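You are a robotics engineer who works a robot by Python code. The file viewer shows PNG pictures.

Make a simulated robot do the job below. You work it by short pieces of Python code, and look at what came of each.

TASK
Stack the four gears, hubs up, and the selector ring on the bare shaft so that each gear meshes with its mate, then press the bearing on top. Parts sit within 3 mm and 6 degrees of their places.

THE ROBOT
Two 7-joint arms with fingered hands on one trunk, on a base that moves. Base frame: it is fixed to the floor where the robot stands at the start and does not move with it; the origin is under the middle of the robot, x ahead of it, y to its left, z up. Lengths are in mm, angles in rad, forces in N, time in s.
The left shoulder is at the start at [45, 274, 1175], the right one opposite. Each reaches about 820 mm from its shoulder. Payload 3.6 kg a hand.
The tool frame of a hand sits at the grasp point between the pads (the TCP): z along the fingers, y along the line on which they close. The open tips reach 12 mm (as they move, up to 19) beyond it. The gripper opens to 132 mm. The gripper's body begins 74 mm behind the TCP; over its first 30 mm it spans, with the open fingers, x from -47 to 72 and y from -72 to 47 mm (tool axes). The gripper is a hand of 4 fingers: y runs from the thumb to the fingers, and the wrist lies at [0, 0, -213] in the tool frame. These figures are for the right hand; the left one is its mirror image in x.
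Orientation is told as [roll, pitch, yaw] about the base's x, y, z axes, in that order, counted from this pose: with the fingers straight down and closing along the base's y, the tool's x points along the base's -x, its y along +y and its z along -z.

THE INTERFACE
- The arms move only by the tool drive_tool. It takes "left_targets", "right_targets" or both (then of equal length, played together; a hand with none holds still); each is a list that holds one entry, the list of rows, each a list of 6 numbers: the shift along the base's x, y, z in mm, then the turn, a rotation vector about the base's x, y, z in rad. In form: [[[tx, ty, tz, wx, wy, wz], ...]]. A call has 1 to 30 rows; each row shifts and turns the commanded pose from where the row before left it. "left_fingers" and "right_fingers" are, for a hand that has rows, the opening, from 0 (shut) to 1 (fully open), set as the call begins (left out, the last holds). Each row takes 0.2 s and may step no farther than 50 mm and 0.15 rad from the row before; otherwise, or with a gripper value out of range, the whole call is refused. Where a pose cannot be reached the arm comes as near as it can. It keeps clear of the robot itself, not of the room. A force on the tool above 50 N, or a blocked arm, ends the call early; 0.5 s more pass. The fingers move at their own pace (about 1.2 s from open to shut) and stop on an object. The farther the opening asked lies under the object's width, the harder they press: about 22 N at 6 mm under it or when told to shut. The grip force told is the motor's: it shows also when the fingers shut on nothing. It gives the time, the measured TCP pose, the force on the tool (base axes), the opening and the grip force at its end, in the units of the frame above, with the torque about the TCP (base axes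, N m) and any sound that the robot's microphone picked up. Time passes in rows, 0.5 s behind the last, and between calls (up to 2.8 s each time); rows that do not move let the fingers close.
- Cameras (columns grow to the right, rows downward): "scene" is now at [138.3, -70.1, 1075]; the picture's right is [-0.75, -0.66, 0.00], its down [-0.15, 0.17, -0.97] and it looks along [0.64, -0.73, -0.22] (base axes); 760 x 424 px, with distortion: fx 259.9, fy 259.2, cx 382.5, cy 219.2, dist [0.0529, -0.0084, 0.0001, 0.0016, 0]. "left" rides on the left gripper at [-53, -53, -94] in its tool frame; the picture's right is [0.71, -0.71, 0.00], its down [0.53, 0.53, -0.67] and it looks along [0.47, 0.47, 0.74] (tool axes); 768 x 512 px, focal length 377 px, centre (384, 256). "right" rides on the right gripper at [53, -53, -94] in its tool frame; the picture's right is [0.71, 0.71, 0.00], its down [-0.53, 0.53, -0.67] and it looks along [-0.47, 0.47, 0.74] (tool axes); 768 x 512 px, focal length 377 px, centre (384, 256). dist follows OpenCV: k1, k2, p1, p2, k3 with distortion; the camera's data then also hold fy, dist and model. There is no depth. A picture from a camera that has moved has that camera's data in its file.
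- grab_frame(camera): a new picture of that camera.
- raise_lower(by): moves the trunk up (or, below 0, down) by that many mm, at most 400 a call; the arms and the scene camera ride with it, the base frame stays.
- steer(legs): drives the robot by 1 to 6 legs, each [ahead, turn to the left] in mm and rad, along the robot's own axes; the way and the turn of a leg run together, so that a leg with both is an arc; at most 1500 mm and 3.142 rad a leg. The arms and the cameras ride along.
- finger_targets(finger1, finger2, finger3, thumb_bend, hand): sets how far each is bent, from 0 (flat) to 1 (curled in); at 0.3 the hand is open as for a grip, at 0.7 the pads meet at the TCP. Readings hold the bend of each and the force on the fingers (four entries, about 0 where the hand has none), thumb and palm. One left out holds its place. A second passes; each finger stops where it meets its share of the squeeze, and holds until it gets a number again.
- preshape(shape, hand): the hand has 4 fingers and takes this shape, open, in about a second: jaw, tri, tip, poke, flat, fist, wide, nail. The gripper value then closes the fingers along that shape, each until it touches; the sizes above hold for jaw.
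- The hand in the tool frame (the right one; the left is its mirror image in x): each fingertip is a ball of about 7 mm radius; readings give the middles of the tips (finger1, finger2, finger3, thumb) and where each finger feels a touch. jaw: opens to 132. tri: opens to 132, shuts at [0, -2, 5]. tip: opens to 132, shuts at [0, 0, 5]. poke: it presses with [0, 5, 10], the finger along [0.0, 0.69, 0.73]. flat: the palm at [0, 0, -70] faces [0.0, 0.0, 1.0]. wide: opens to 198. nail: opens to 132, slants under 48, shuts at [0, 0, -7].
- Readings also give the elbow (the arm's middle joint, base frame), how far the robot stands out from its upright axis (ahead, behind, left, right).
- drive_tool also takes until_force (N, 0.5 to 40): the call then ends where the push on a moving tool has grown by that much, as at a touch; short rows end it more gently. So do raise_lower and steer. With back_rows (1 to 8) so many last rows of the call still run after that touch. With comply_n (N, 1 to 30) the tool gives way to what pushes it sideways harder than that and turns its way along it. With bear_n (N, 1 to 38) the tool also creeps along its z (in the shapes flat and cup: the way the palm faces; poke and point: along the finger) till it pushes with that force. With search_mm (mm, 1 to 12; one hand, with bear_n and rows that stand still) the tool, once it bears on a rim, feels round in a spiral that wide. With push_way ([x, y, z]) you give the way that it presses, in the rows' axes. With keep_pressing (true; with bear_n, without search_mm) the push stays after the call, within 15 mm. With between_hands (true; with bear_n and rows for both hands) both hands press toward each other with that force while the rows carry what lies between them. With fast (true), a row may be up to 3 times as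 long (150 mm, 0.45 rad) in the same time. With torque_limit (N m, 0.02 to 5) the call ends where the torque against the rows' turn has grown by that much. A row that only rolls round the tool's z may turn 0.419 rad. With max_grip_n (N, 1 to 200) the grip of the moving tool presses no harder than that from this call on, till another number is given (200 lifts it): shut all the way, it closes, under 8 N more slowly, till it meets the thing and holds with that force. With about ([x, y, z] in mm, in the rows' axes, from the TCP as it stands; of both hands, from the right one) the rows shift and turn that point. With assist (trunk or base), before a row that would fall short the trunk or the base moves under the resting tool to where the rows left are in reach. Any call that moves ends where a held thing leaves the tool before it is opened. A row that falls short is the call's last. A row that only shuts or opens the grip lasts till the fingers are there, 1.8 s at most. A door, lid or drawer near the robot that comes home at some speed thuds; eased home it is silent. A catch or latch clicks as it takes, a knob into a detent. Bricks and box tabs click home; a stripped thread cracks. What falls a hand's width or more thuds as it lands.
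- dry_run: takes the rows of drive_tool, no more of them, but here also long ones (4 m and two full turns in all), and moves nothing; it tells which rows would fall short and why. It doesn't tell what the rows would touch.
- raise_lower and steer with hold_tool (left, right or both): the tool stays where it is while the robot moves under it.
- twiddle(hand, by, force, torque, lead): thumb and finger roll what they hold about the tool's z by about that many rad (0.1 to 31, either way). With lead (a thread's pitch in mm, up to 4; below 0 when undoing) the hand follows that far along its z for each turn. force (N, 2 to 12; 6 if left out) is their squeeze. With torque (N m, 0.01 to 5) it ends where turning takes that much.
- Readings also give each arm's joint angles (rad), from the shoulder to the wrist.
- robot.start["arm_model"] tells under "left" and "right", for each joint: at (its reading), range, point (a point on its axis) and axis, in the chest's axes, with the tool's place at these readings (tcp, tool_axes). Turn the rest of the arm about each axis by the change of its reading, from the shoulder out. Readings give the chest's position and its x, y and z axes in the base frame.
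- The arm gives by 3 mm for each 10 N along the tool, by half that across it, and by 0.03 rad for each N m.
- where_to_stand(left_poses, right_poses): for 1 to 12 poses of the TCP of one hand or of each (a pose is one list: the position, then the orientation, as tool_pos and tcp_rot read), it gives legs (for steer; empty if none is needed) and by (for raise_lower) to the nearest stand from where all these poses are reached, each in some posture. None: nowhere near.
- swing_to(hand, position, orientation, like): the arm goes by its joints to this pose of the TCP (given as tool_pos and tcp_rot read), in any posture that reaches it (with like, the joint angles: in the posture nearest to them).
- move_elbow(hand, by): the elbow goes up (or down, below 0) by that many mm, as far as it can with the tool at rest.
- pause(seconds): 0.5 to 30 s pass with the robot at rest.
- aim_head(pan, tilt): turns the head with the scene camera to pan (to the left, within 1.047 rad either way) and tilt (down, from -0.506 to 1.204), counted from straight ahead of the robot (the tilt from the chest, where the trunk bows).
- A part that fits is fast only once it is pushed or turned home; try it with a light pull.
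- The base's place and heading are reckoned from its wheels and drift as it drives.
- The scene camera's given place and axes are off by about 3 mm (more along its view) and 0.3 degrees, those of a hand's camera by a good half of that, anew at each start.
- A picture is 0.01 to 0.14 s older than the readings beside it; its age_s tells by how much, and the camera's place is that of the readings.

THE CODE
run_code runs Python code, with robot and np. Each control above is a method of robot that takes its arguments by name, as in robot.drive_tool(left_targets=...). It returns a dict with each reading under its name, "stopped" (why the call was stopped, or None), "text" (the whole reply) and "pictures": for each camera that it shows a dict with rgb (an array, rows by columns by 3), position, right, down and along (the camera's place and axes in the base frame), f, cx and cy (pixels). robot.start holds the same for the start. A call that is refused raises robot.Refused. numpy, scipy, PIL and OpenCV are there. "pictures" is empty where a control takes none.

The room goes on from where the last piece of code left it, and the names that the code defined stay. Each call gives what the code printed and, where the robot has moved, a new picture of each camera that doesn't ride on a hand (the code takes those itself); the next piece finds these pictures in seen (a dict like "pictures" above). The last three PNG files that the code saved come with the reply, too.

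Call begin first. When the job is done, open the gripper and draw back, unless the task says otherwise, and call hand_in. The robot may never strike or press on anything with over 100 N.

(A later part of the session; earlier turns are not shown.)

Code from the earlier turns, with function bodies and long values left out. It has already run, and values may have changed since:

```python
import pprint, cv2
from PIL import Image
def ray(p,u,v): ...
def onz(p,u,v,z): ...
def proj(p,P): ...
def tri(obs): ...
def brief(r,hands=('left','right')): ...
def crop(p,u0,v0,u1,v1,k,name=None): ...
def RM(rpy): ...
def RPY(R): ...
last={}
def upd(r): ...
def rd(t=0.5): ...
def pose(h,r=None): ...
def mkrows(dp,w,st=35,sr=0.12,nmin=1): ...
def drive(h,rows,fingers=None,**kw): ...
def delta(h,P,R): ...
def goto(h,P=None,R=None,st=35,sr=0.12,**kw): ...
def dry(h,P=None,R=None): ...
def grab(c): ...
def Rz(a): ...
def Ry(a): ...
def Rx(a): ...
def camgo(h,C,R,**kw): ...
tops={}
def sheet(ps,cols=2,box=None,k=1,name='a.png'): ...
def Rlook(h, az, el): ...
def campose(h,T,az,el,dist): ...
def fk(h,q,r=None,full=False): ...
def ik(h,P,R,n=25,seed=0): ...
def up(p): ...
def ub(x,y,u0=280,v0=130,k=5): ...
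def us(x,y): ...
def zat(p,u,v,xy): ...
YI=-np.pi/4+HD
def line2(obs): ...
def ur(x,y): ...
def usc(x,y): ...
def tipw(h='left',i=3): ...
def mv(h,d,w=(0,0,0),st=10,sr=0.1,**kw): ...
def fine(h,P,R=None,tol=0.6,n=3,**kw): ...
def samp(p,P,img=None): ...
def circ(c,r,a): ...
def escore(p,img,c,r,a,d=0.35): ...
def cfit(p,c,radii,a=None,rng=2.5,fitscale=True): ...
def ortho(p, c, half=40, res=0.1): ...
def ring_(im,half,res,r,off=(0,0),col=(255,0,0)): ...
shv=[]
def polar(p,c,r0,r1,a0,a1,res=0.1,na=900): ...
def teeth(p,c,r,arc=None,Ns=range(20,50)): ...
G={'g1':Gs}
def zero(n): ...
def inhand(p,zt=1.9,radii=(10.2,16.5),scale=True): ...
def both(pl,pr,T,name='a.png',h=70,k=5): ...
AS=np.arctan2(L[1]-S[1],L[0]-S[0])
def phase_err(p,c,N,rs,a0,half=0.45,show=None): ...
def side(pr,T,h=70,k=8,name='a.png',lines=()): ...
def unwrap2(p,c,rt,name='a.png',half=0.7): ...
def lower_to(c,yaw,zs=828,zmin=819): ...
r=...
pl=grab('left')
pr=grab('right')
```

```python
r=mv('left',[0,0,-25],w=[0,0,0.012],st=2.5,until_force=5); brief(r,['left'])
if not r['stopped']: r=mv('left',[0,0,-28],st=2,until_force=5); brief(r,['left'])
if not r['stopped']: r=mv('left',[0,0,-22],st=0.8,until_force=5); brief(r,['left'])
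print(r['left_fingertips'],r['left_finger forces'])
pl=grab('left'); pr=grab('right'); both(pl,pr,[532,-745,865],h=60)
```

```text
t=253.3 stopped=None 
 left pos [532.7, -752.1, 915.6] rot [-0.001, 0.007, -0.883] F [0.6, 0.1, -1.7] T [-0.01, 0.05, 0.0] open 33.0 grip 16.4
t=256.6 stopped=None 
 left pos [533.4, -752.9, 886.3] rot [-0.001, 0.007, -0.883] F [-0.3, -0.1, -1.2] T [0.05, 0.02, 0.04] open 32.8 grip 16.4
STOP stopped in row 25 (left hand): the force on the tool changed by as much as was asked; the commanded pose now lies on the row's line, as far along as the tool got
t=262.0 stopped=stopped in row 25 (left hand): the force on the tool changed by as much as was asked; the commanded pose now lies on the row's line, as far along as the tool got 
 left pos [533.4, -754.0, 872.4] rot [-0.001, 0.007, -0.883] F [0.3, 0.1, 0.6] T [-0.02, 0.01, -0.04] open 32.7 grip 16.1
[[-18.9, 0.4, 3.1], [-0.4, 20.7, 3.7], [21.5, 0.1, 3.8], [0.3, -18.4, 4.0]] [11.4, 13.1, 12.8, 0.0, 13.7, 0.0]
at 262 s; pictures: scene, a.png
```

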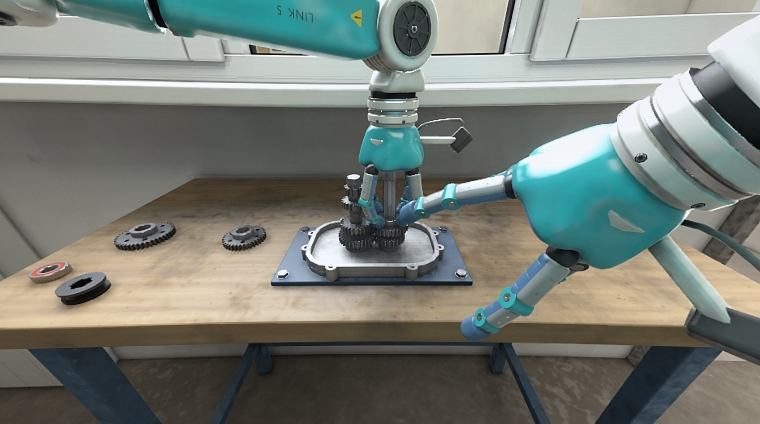

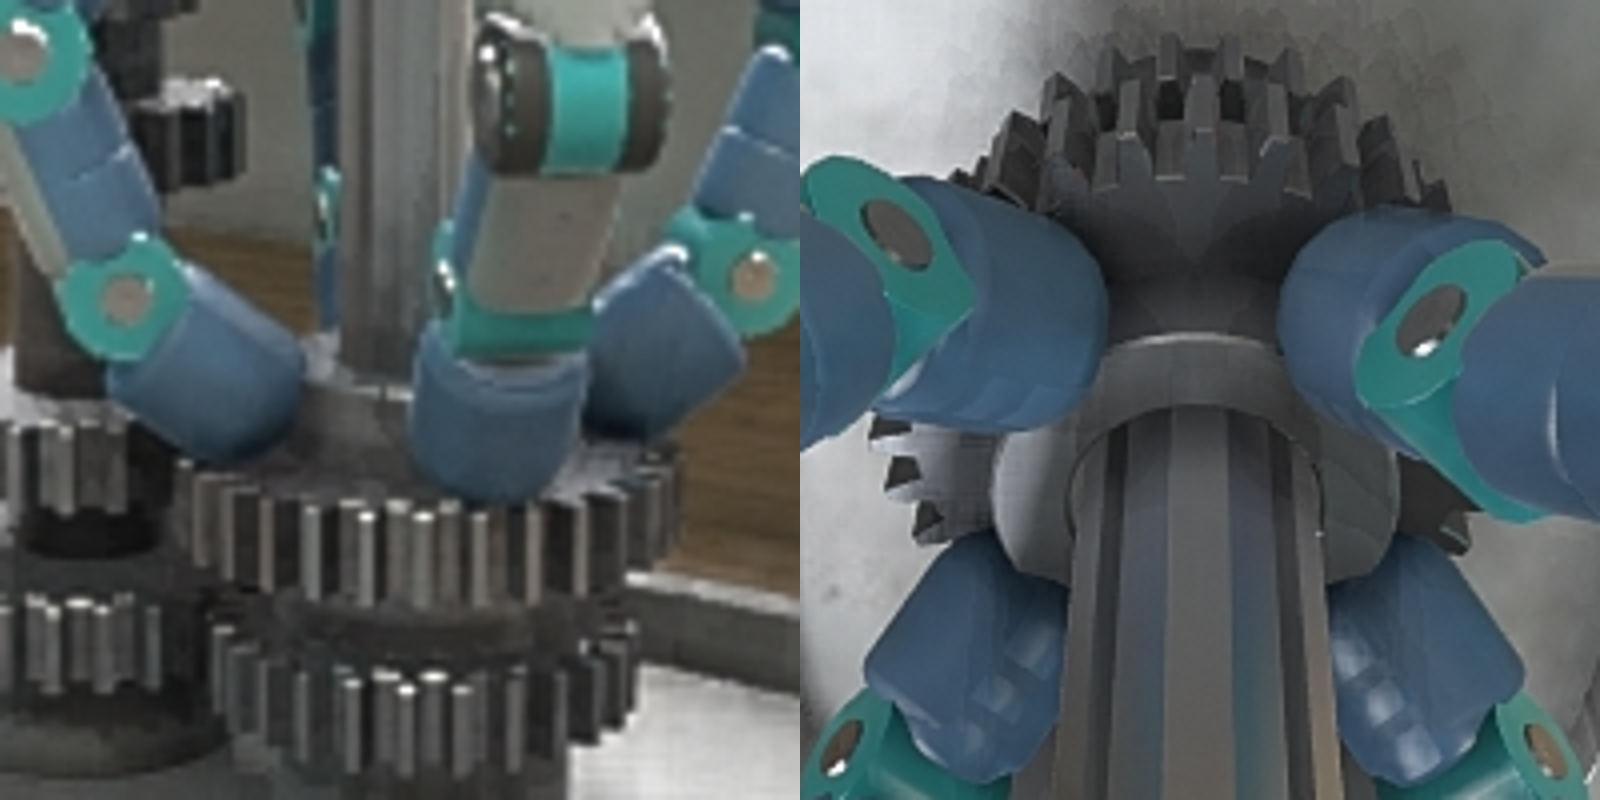

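```python
r=drive('left',zero(3),fingers=0.30); brief(r,['left'])
r=mv('left',[0,0,40],st=4,until_force=5); brief(r,['left'])
r=mv('left',[0,0,80],st=10); brief(r,['left'])
pr=grab('right')
def overlay(pr,items,T,h=65,k=8,name='a.png'):
    im=side(pr,T,h,k,None).copy(); u,v=proj(pr,T)[0]; u,v=int(u),int(v)
    a=np.linspace(0,2*np.pi,72)
    for c,r_,col in items:
        uv=proj(pr,circ(c,r_,a)); xy=np.stack([(u+h-uv[:,0])*k,(v+h-uv[:,1])*k],1)
        for q in xy: cv2.circle(im,(int(q[0]),int(q[1])),1,col,-1)
    Image.fromarray(im).save(name)
SR=np.array([531.5,-750.2]); LR=np.array([536.5,-702.5])
overlay(pr,[([*SR,z],r_,(255,0,0)) for z,r_ in((840.5,24.2),(860.5,28.5),(870.5,16.5))]+[([*LR,z],r_,(0,255,0)) for z,r_ in((840.5,27.5),(860.5,23.2))],[532,-735,860])
goto('left',[510,-400,990],RM([0,0,YI]),st=30)
RG=np.array([498.5,-360.5,816.5])
fine('left',[RG[0],RG[1],870],RM([0,0,YI]),st=20,fingers=0.7); rd(); pl=grab('left')
crop(pl,244,60,524,260,4,'b.png')
```

```text
t=263.5 stopped=None 
 left pos [533.2, -754.0, 872.0] rot [-0.001, 0.007, -0.883] F [0.2, 0.3, 1.9] T [0.03, 0.01, -0.01] open 38.6 grip 0.1
t=265.8 stopped=None 
 left pos [532.6, -752.4, 909.3] rot [0.0, 0.005, -0.878] F [-0.2, 0.4, 0.1] T [-0.03, 0.0, 0.01] open 38.6 grip 0.1
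t=267.8 stopped=None 
 left pos [532.5, -751.5, 991.6] rot [0.002, 0.004, -0.88] F [-0.2, -0.3, -0.2] T [0.0, -0.04, -0.01] open 38.6 grip 0.0
at 275 s; pictures: scene, a.png, b.png
```

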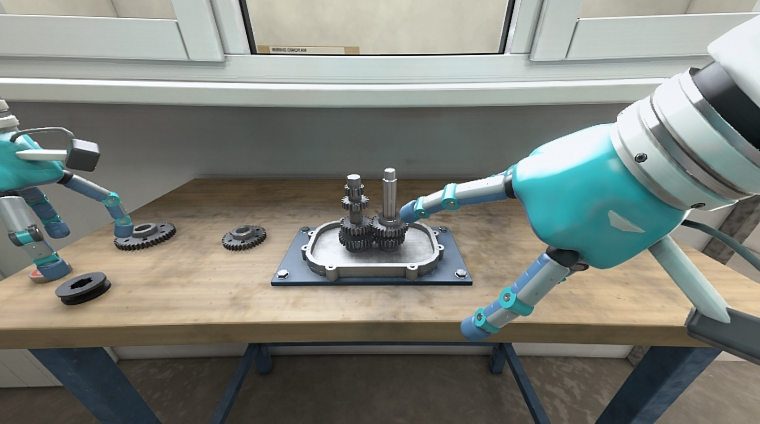

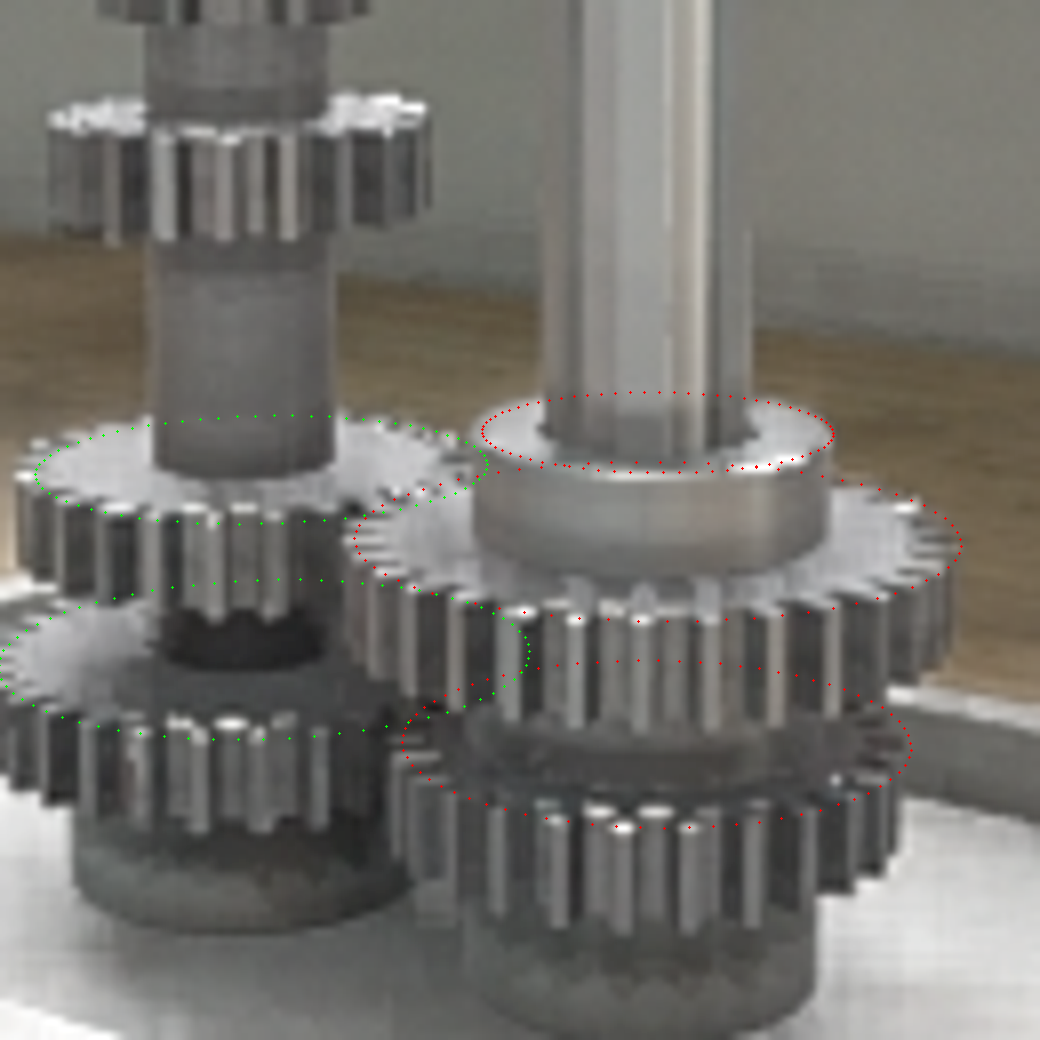

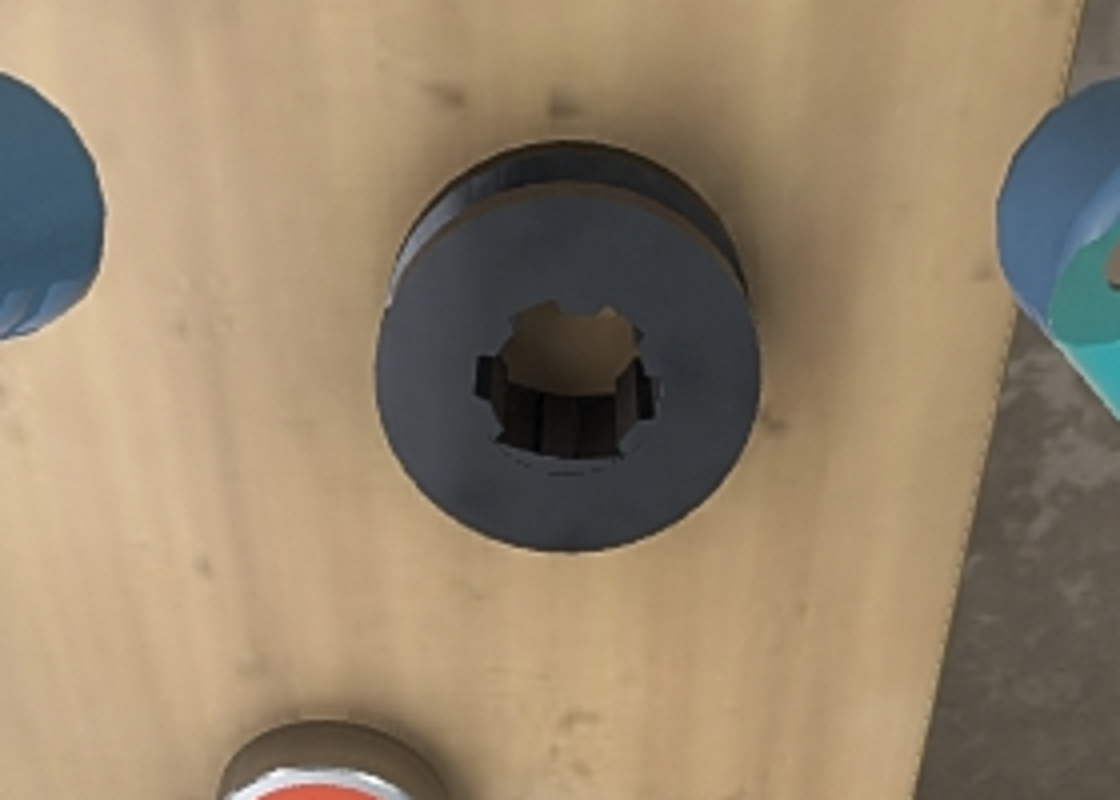

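```python
x,sc=cfit(pl,RG,[21]); print(x,sc)
x2,sc=cfit(tops['d'],RG,[21]); print(x2,sc)
print(tri([(pl,*proj(pl,[x[0],x[1],RG[2]])[0]),(tops['d'],*proj(tops['d'],[x2[0],x2[1],RG[2]])[0])]))
c=np.array([x[0],x[1],RG[2]])
im=ortho(pl,c,23,.05); im=(255*(im/255.)**0.5).astype(np.uint8); ring_(im,23,.05,21*x[2]); Image.fromarray(im).save('a.png')
im=polar(pl,c,5,13,AS-np.pi,AS+np.pi,res=.04,na=1441); im=(255*(im/255.)**0.5).astype(np.uint8); im[:20,::40]=(0,255,0); im[:,::240]=(255,0,0)
im2=polar(tops['d'],[x2[0],x2[1],RG[2]],5,13,AS-np.pi,AS+np.pi,res=.04,na=1441); im2=(255*(im2/255.)**0.5).astype(np.uint8); im2[:20,::40]=(0,255,0); im2[:,::240]=(255,0,0)
outs=[im,im2]
for p in shv[1:]:
    xs,_=cfit(p,[532,-751,939.6],[5.7],fitscale=False,rng=2)
    im=polar(p,[xs[0],xs[1],925.7],5,13,AS-np.pi,AS+np.pi,res=.04,na=1441); im[:20,::40]=(0,255,0); im[:,::240]=(255,0,0); outs.append(im)
sheet(outs,cols=1,name='b.png')
```

```text
[ 497.342 -358.89     0.981] 7.887780546939469
[ 496.14  -359.315    0.977] 7.053096933032659
(array([ 496.787, -359.318,  817.586]), [0.5, 0.5])
at 275 s; pictures: a.png, b.png
```

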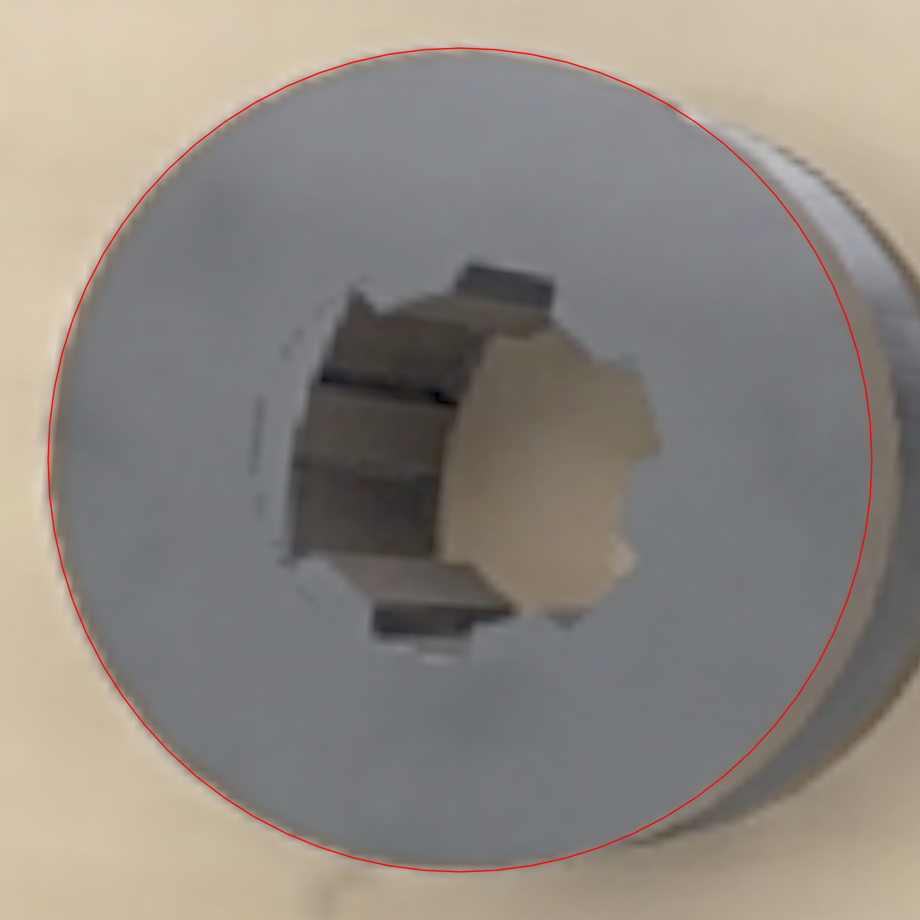

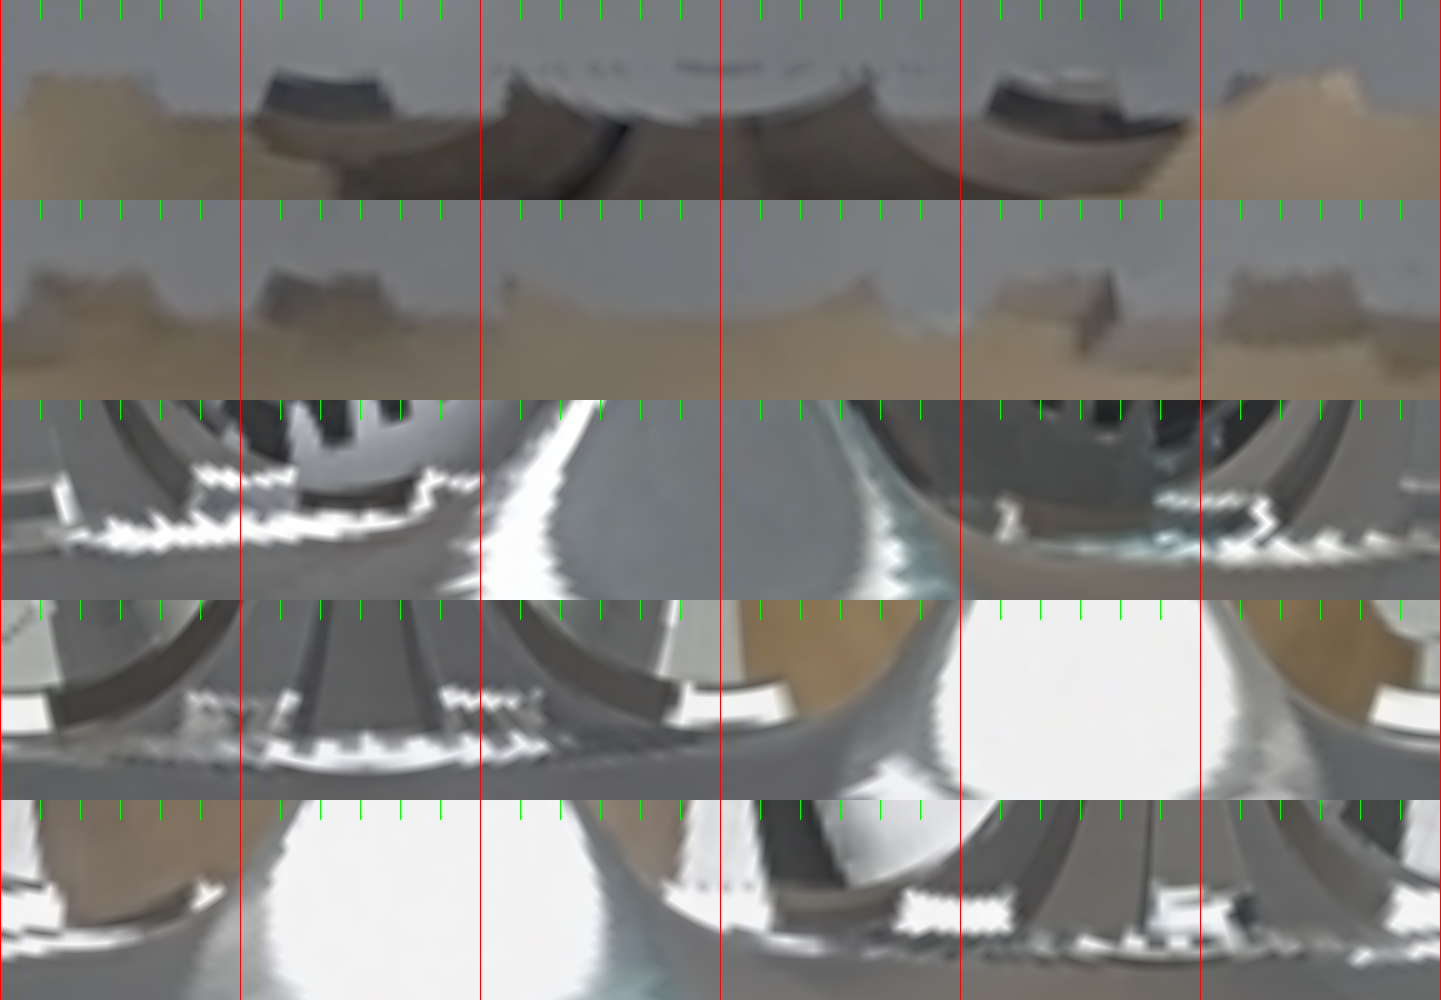

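```python
RG=np.array([497.2,-359.1,817]); YR=YI+0.385
fine('left',[RG[0],RG[1],845],RM([0,0,YR]),st=8,fingers=0.43,tol=0.8); rd(); pl=grab('left')
x,sc=cfit(pl,RG,[20.6],fitscale=False); print(x,sc)
r=fine('left',[x[0],x[1],822],RM([0,0,YR]),st=4,tol=0.8,until_force=3)
p,_=pose('left'); r=mv('left',[x[0]-p[0],x[1]-p[1],813-p[2]],st=1,until_force=2.5); brief(r,['left']); print(r['left_finger forces'],r['left_fingertips'])
pl=grab('left'); crop(pl,244,130,524,330,4,'a.png'); print(inhand(pl,zt=-4,radii=[20.6],scale=False))
```

```text
[ 497.002 -359.887    1.   ] 6.783340967991946
STOP stopped in row 10 (left hand): the force on the tool changed by as much as was asked; the commanded pose now lies on the row's line, as far along as the tool got
t=284.4 stopped=stopped in row 10 (left hand): the force on the tool changed by as much as was asked; the commanded pose now lies on the row's line, as far along as the tool got 
 left pos [496.3, -358.1, 812.5] rot [-0.003, -0.002, -0.504] F [0.5, -0.3, 1.8] T [0.03, -0.05, -0.02] open 55.6 grip 0.2
[0.2, 1.9, 0.4, 0.1, 0.0, 0.0] [[-35.1, 0.3, 4.8], [-0.5, 35.7, 4.8], [35.8, 0.5, 4.4], [-0.4, -35.0, 4.9]]
(array([ 497.111, -359.347,  816.5  ]), array([-1.32 , -0.712, -3.995]), np.float64(1.0091615833553775))
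at 284 s; pictures: scene, a.png
```

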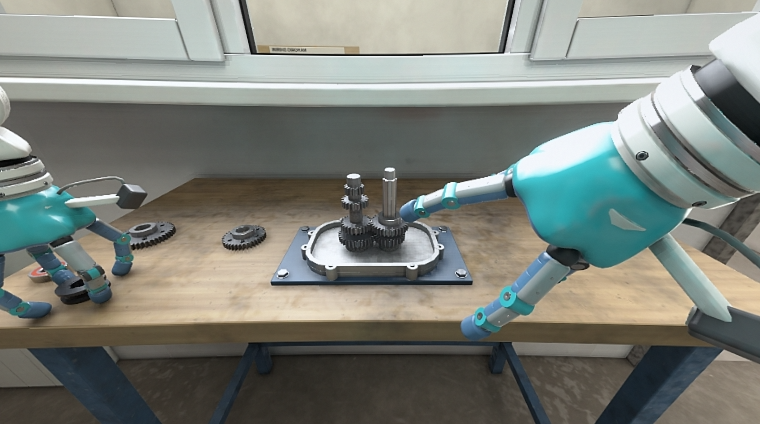

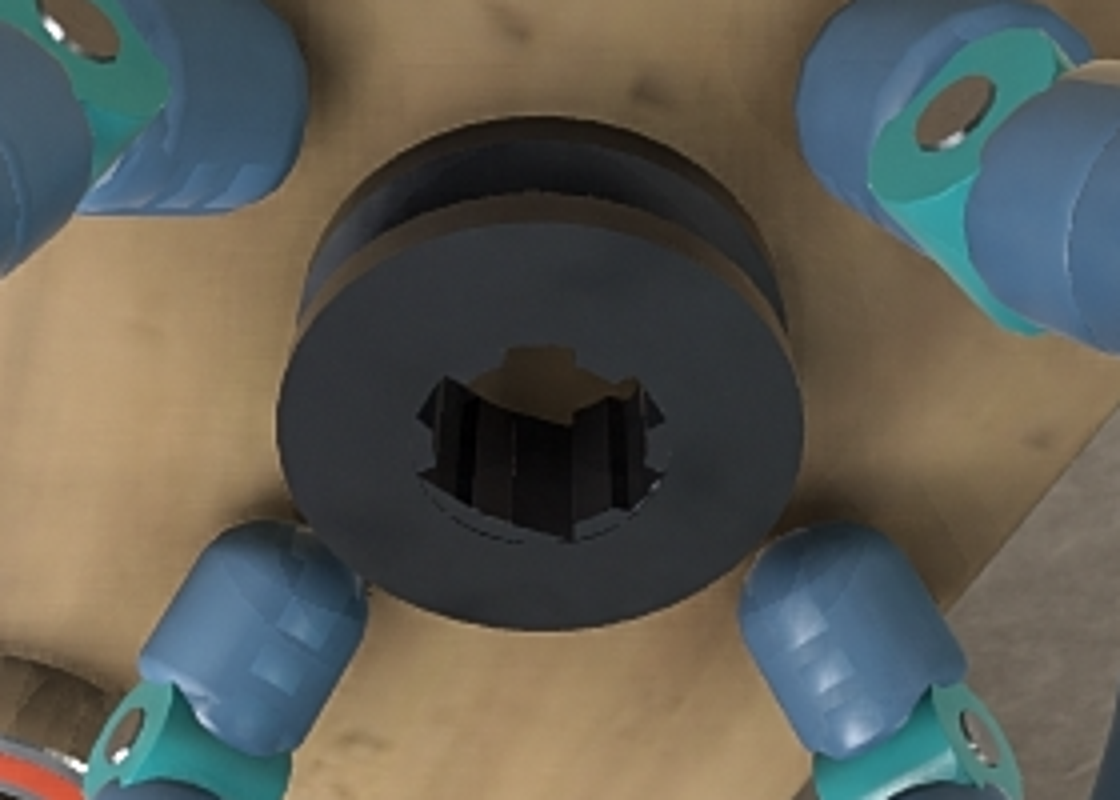

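```python
r=drive('left',[[0.4,-0.6,0.8,0,0,0]]*2+zero(2)); brief(r,['left'])
r=drive('left',zero(8),fingers=0.0,max_grip_n=14); brief(r,['left']); print(r['left_finger forces'],r['left_fingertips'],r.get('left_touch'))
r=mv('left',[0,0,18],st=3); rd(2); brief(last,['left']); print(last['left_mean force'],last['left_finger forces'],last['left_fingertips'],last.get('left_touch'))
pl=grab('left'); crop(pl,244,130,524,330,4,'a.png'); print(inhand(pl,zt=-2.5,radii=[20.6],scale=False))
```

```text
t=285.3 stopped=None 
 left pos [496.1, -359.3, 814.4] rot [-0.005, -0.002, -0.504] F [0.4, 0.7, -0.4] T [-0.03, 0.02, 0.01] open 55.9 grip 0.0
t=287.7 stopped=None 
 left pos [496.2, -359.2, 814.1] rot [-0.005, -0.002, -0.504] F [0.5, 0.0, 0.4] T [0.01, -0.01, 0.02] open 34.9 grip 13.7
[12.6, 13.0, 12.2, 0.0, 14.0, 0.1] [[-23.5, -0.3, 4.8], [-0.3, 26.5, 4.7], [24.1, -0.4, 4.8], [-0.5, -23.2, 5.5]] [[-19.7, 0.3, 4.4], [-0.1, 21.6, 4.6], [19.7, 0.2, 4.5], [0.5, -19.0, 4.6]]
t=291.3 stopped=None 
 left pos [496.4, -361.1, 831.5] rot [0.002, 0.0, -0.505] F [0.2, 0.1, -0.8] T [0.03, -0.02, -0.03] open 34.9 grip 14.4
[-0.13, 0.02, -1.14] [12.7, 13.0, 12.1, 0.0, 14.0, 0.0] [[-23.5, -0.3, 4.8], [-0.3, 26.5, 4.7], [24.1, -0.4, 4.8], [-0.5, -23.2, 5.5]] [[-19.8, 0.5, 4.3], [-0.9, 22.1, 4.5], [20.3, -0.4, 5.7], [-0.7, -19.1, 4.9]]
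(array([ 497.063, -360.891,  834.   ]), array([-0.479,  0.508, -2.499]), np.float64(0.9912305438761762))
at 291 s; pictures: scene, a.png
```

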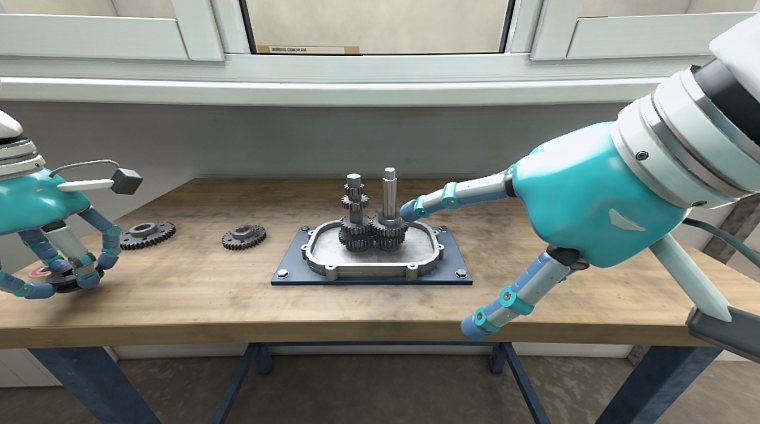

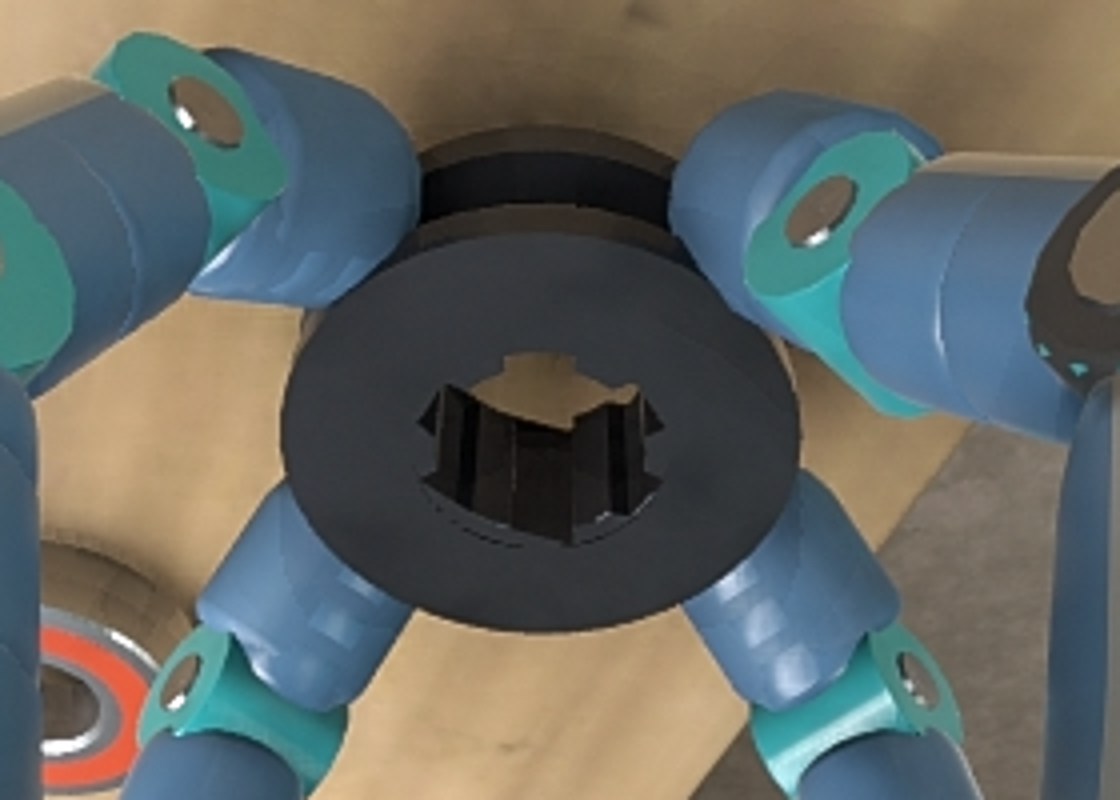

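```python
goto('left',[505,-400,985],None,st=25)
goto('left',[531.3,-751,985],RM([0,0,YI]),st=25)
r=fine('left',[531.3,-751,958],RM([0,0,YI]),st=5,tol=0.9); brief(last,['left']); print(last['left_finger forces'],last['left_fingertips'])
pl=grab('left'); pr=grab('right'); both(pl,pr,[532,-751,945])
```

```text
t=301.2 stopped=None 
 left pos [531.2, -750.9, 957.1] rot [-0.009, 0.0, -0.889] F [0.9, -0.3, -0.3] T [0.0, -0.02, -0.01] open 34.3 grip 13.7
[12.0, 13.7, 11.6, 0.0, 13.4, 0.0] [[-23.5, -0.3, 4.8], [0.2, 25.1, 5.2], [24.1, -0.4, 4.8], [-0.5, -23.2, 5.5]]
at 301 s; pictures: scene, a.png
```

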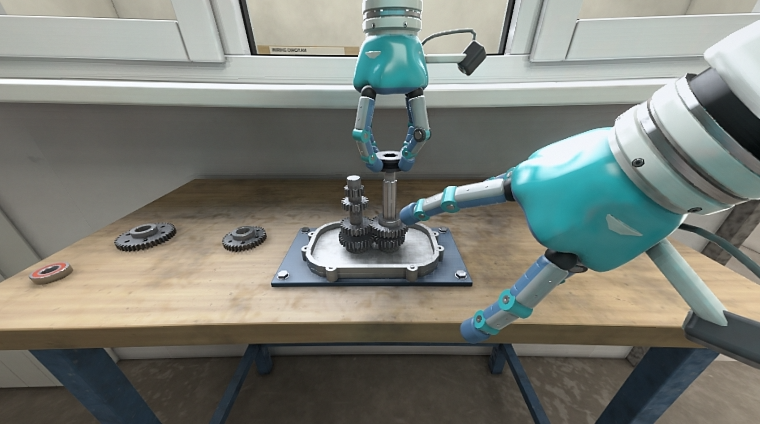

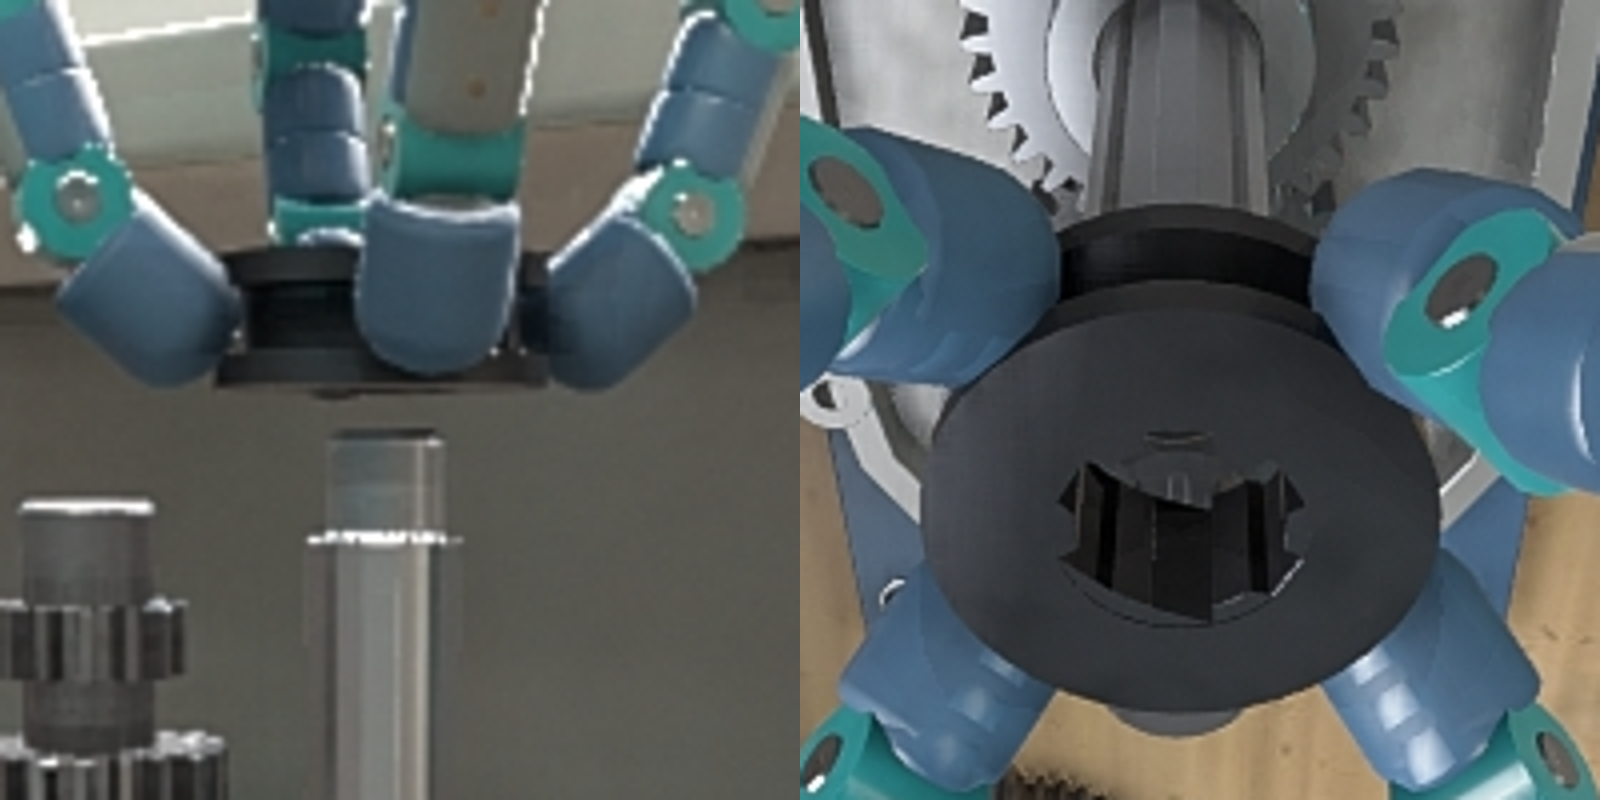

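```python
r=mv('left',[0,-0.5,-14],st=1.5,until_force=4); brief(r,['left'])
if not r['stopped']:
    r=mv('left',[0,0,-14],st=0.7,until_force=4); brief(r,['left'])
print(r['left_fingertips'],r['left_finger forces'])
pl=grab('left'); pr=grab('right'); both(pl,pr,[532,-751,930])
```

```text
t=303.7 stopped=None 
 left pos [530.1, -752.2, 945.7] rot [-0.009, 0.0, -0.889] F [0.4, 0.6, -0.8] T [0.01, 0.05, -0.02] open 34.3 grip 13.7
t=308.2 stopped=None 
 left pos [530.8, -752.2, 930.8] rot [-0.009, 0.0, -0.889] F [1.0, 0.7, -0.8] T [0.01, -0.04, 0.01] open 34.3 grip 14.0
[[-23.5, -0.3, 4.8], [0.2, 25.1, 5.2], [24.1, -0.4, 4.8], [-0.5, -23.2, 5.5]] [12.0, 14.2, 11.7, 0.0, 13.2, 0.0]
at 308 s; pictures: scene, a.png
```

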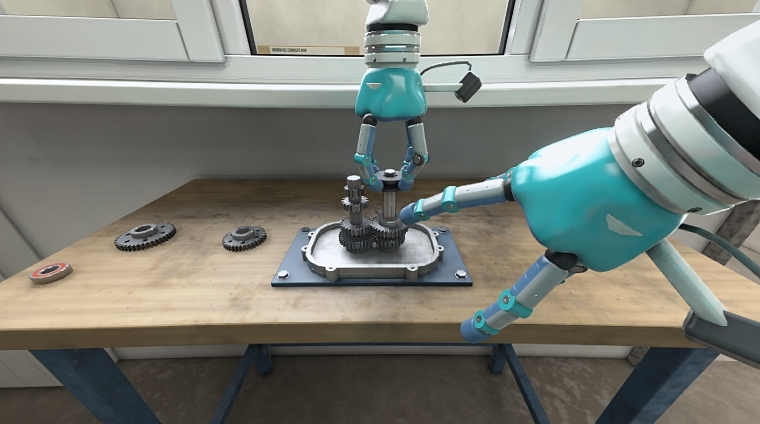

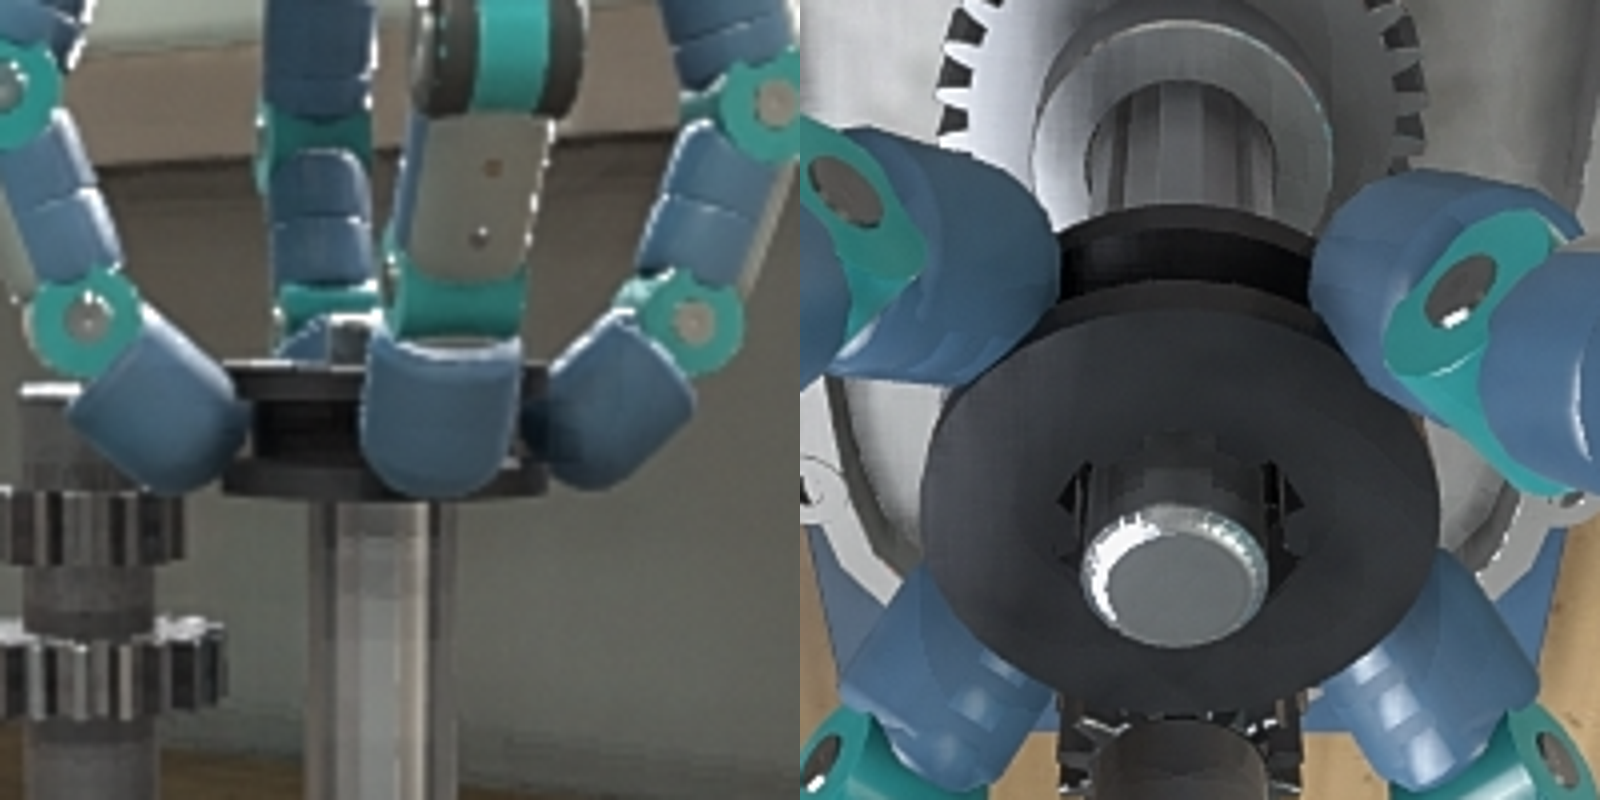

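```python
r=mv('left',[0.4,0.3,-38],st=2,until_force=5); brief(r,['left'])
if not r['stopped']:
    r=mv('left',[0,0,-16],st=0.7,until_force=5); brief(r,['left'])
print(r['left_fingertips'],r['left_finger forces'])
pl=grab('left'); pr=grab('right'); both(pl,pr,[532,-745,875],h=60)
```

```text
t=312.7 stopped=None 
 left pos [531.8, -752.2, 892.0] rot [-0.009, 0.0, -0.889] F [0.6, 0.0, -1.4] T [-0.03, -0.03, -0.02] open 34.3 grip 13.7
STOP stopped in row 19 (left hand): the force on the tool changed by as much as was asked; the commanded pose now lies on the row's line, as far along as the tool got
t=317.0 stopped=stopped in row 19 (left hand): the force on the tool changed by as much as was asked; the commanded pose now lies on the row's line, as far along as the tool got 
 left pos [531.1, -751.0, 883.3] rot [-0.009, 0.0, -0.889] F [1.1, -0.1, 0.4] T [-0.01, 0.04, 0.02] open 34.3 grip 14.0
[[-23.5, -0.3, 4.8], [0.2, 26.1, 5.4], [24.1, -0.4, 4.8], [-0.5, -23.2, 5.5]] [12.7, 14.4, 12.3, 0.0, 13.3, 0.0]
at 317 s; pictures: scene, a.png
```

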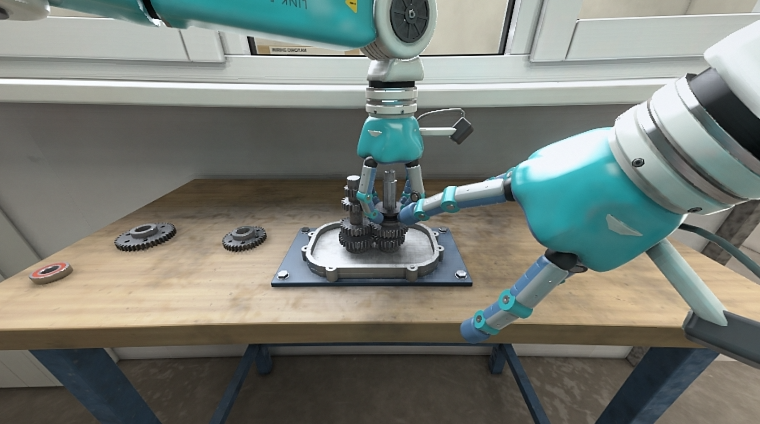

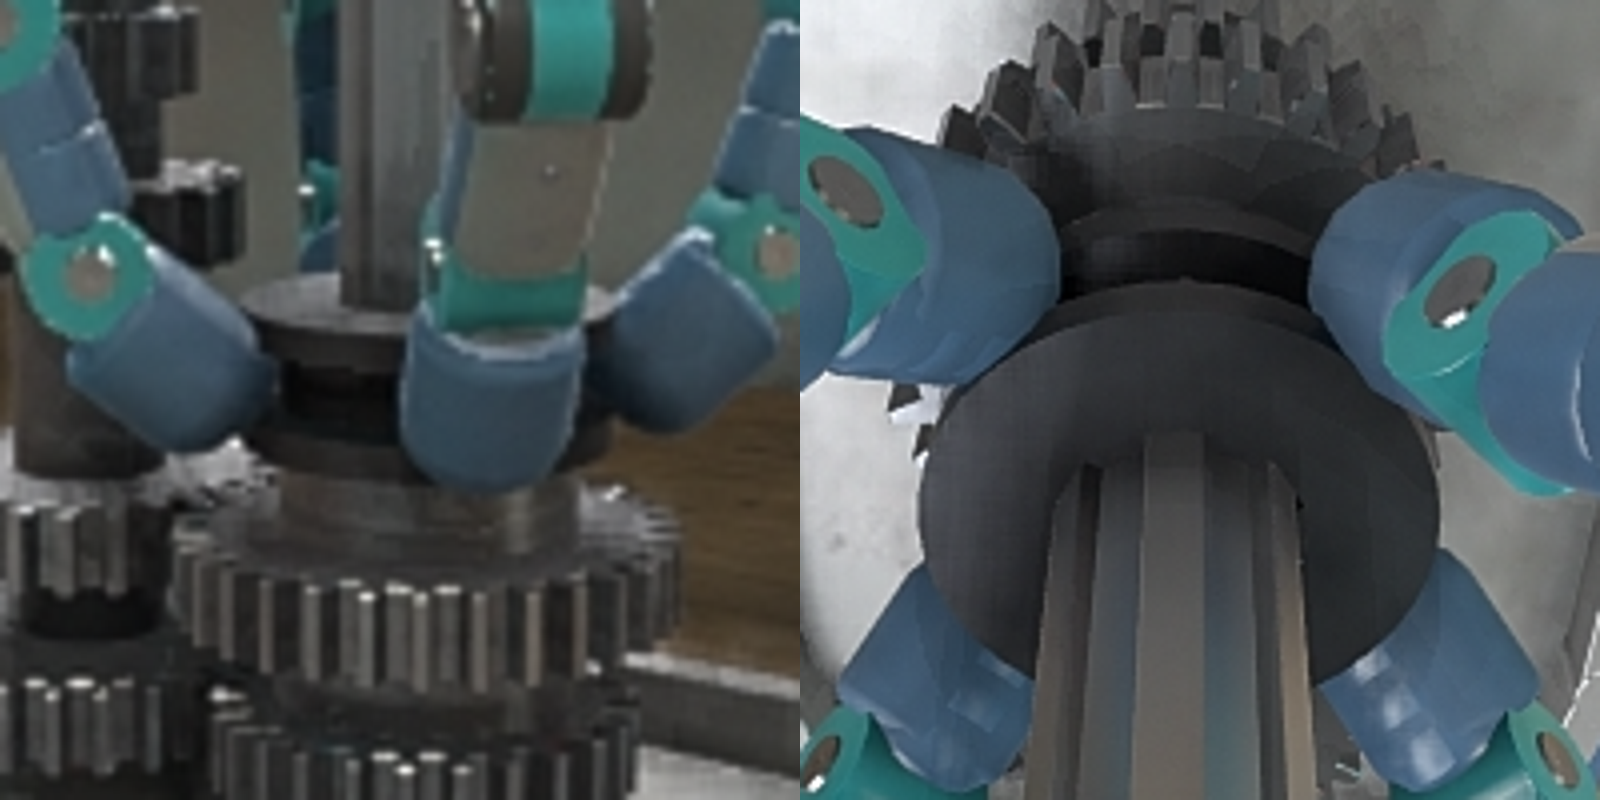

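```python
r=drive('left',zero(3),fingers=0.38); brief(r,['left'])
r=mv('left',[0,0,30],st=4,until_force=5); brief(r,['left'])
r=mv('left',[0,0,75],st=10); brief(r,['left'])
pr=grab('right'); side(pr,[532,-735,880],h=65,name='c.png')
goto('left',[590,-530,985],RM([0,0,YI]),st=30)
fine('left',[G['g3'][0],G['g3'][1],865],RM([0,0,YI]),st=20,fingers=0.8,tol=0.9); rd(); pl=grab('left')
x,sc=cfit(pl,G['g3'],[10.2,16.5],fitscale=False); print(x,sc,teeth(pl,[x[0],x[1],810],[30.3,30.9])); brief(last,['left'])
crop(pl,244,60,524,260,4,'b.png'); unwrap2(pl,[x[0],x[1],810],32.5)
```

```text
t=318.6 stopped=None 
 left pos [530.1, -752.8, 883.0] rot [-0.009, 0.0, -0.889] F [-0.1, -0.3, -0.3] T [0.01, 0.01, -0.01] open 49.7 grip 0.0
t=320.6 stopped=None 
 left pos [531.4, -751.7, 914.7] rot [-0.009, 0.0, -0.889] F [-0.6, -0.3, 0.0] T [0.01, -0.01, 0.0] open 50.1 grip 0.0
t=322.7 stopped=None 
 left pos [530.8, -752.8, 987.5] rot [-0.009, 0.0, -0.889] F [-0.1, 0.6, -0.8] T [0.02, 0.0, -0.04] open 50.1 grip 0.0
[ 600.794 -511.748    1.004] 18.35898678052532 (36, np.float64(0.06121711495241654), np.float64(0.172302347003886))
t=327.4 stopped=None 
 left pos [599.6, -512.3, 865.9] rot [0.003, 0.001, -0.888] F [0.2, 0.0, 0.2] T [0.0, -0.01, 0.0] open 104.8 grip 0.1
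at 327 s; pictures: scene, c.png, b.png, a.png
```

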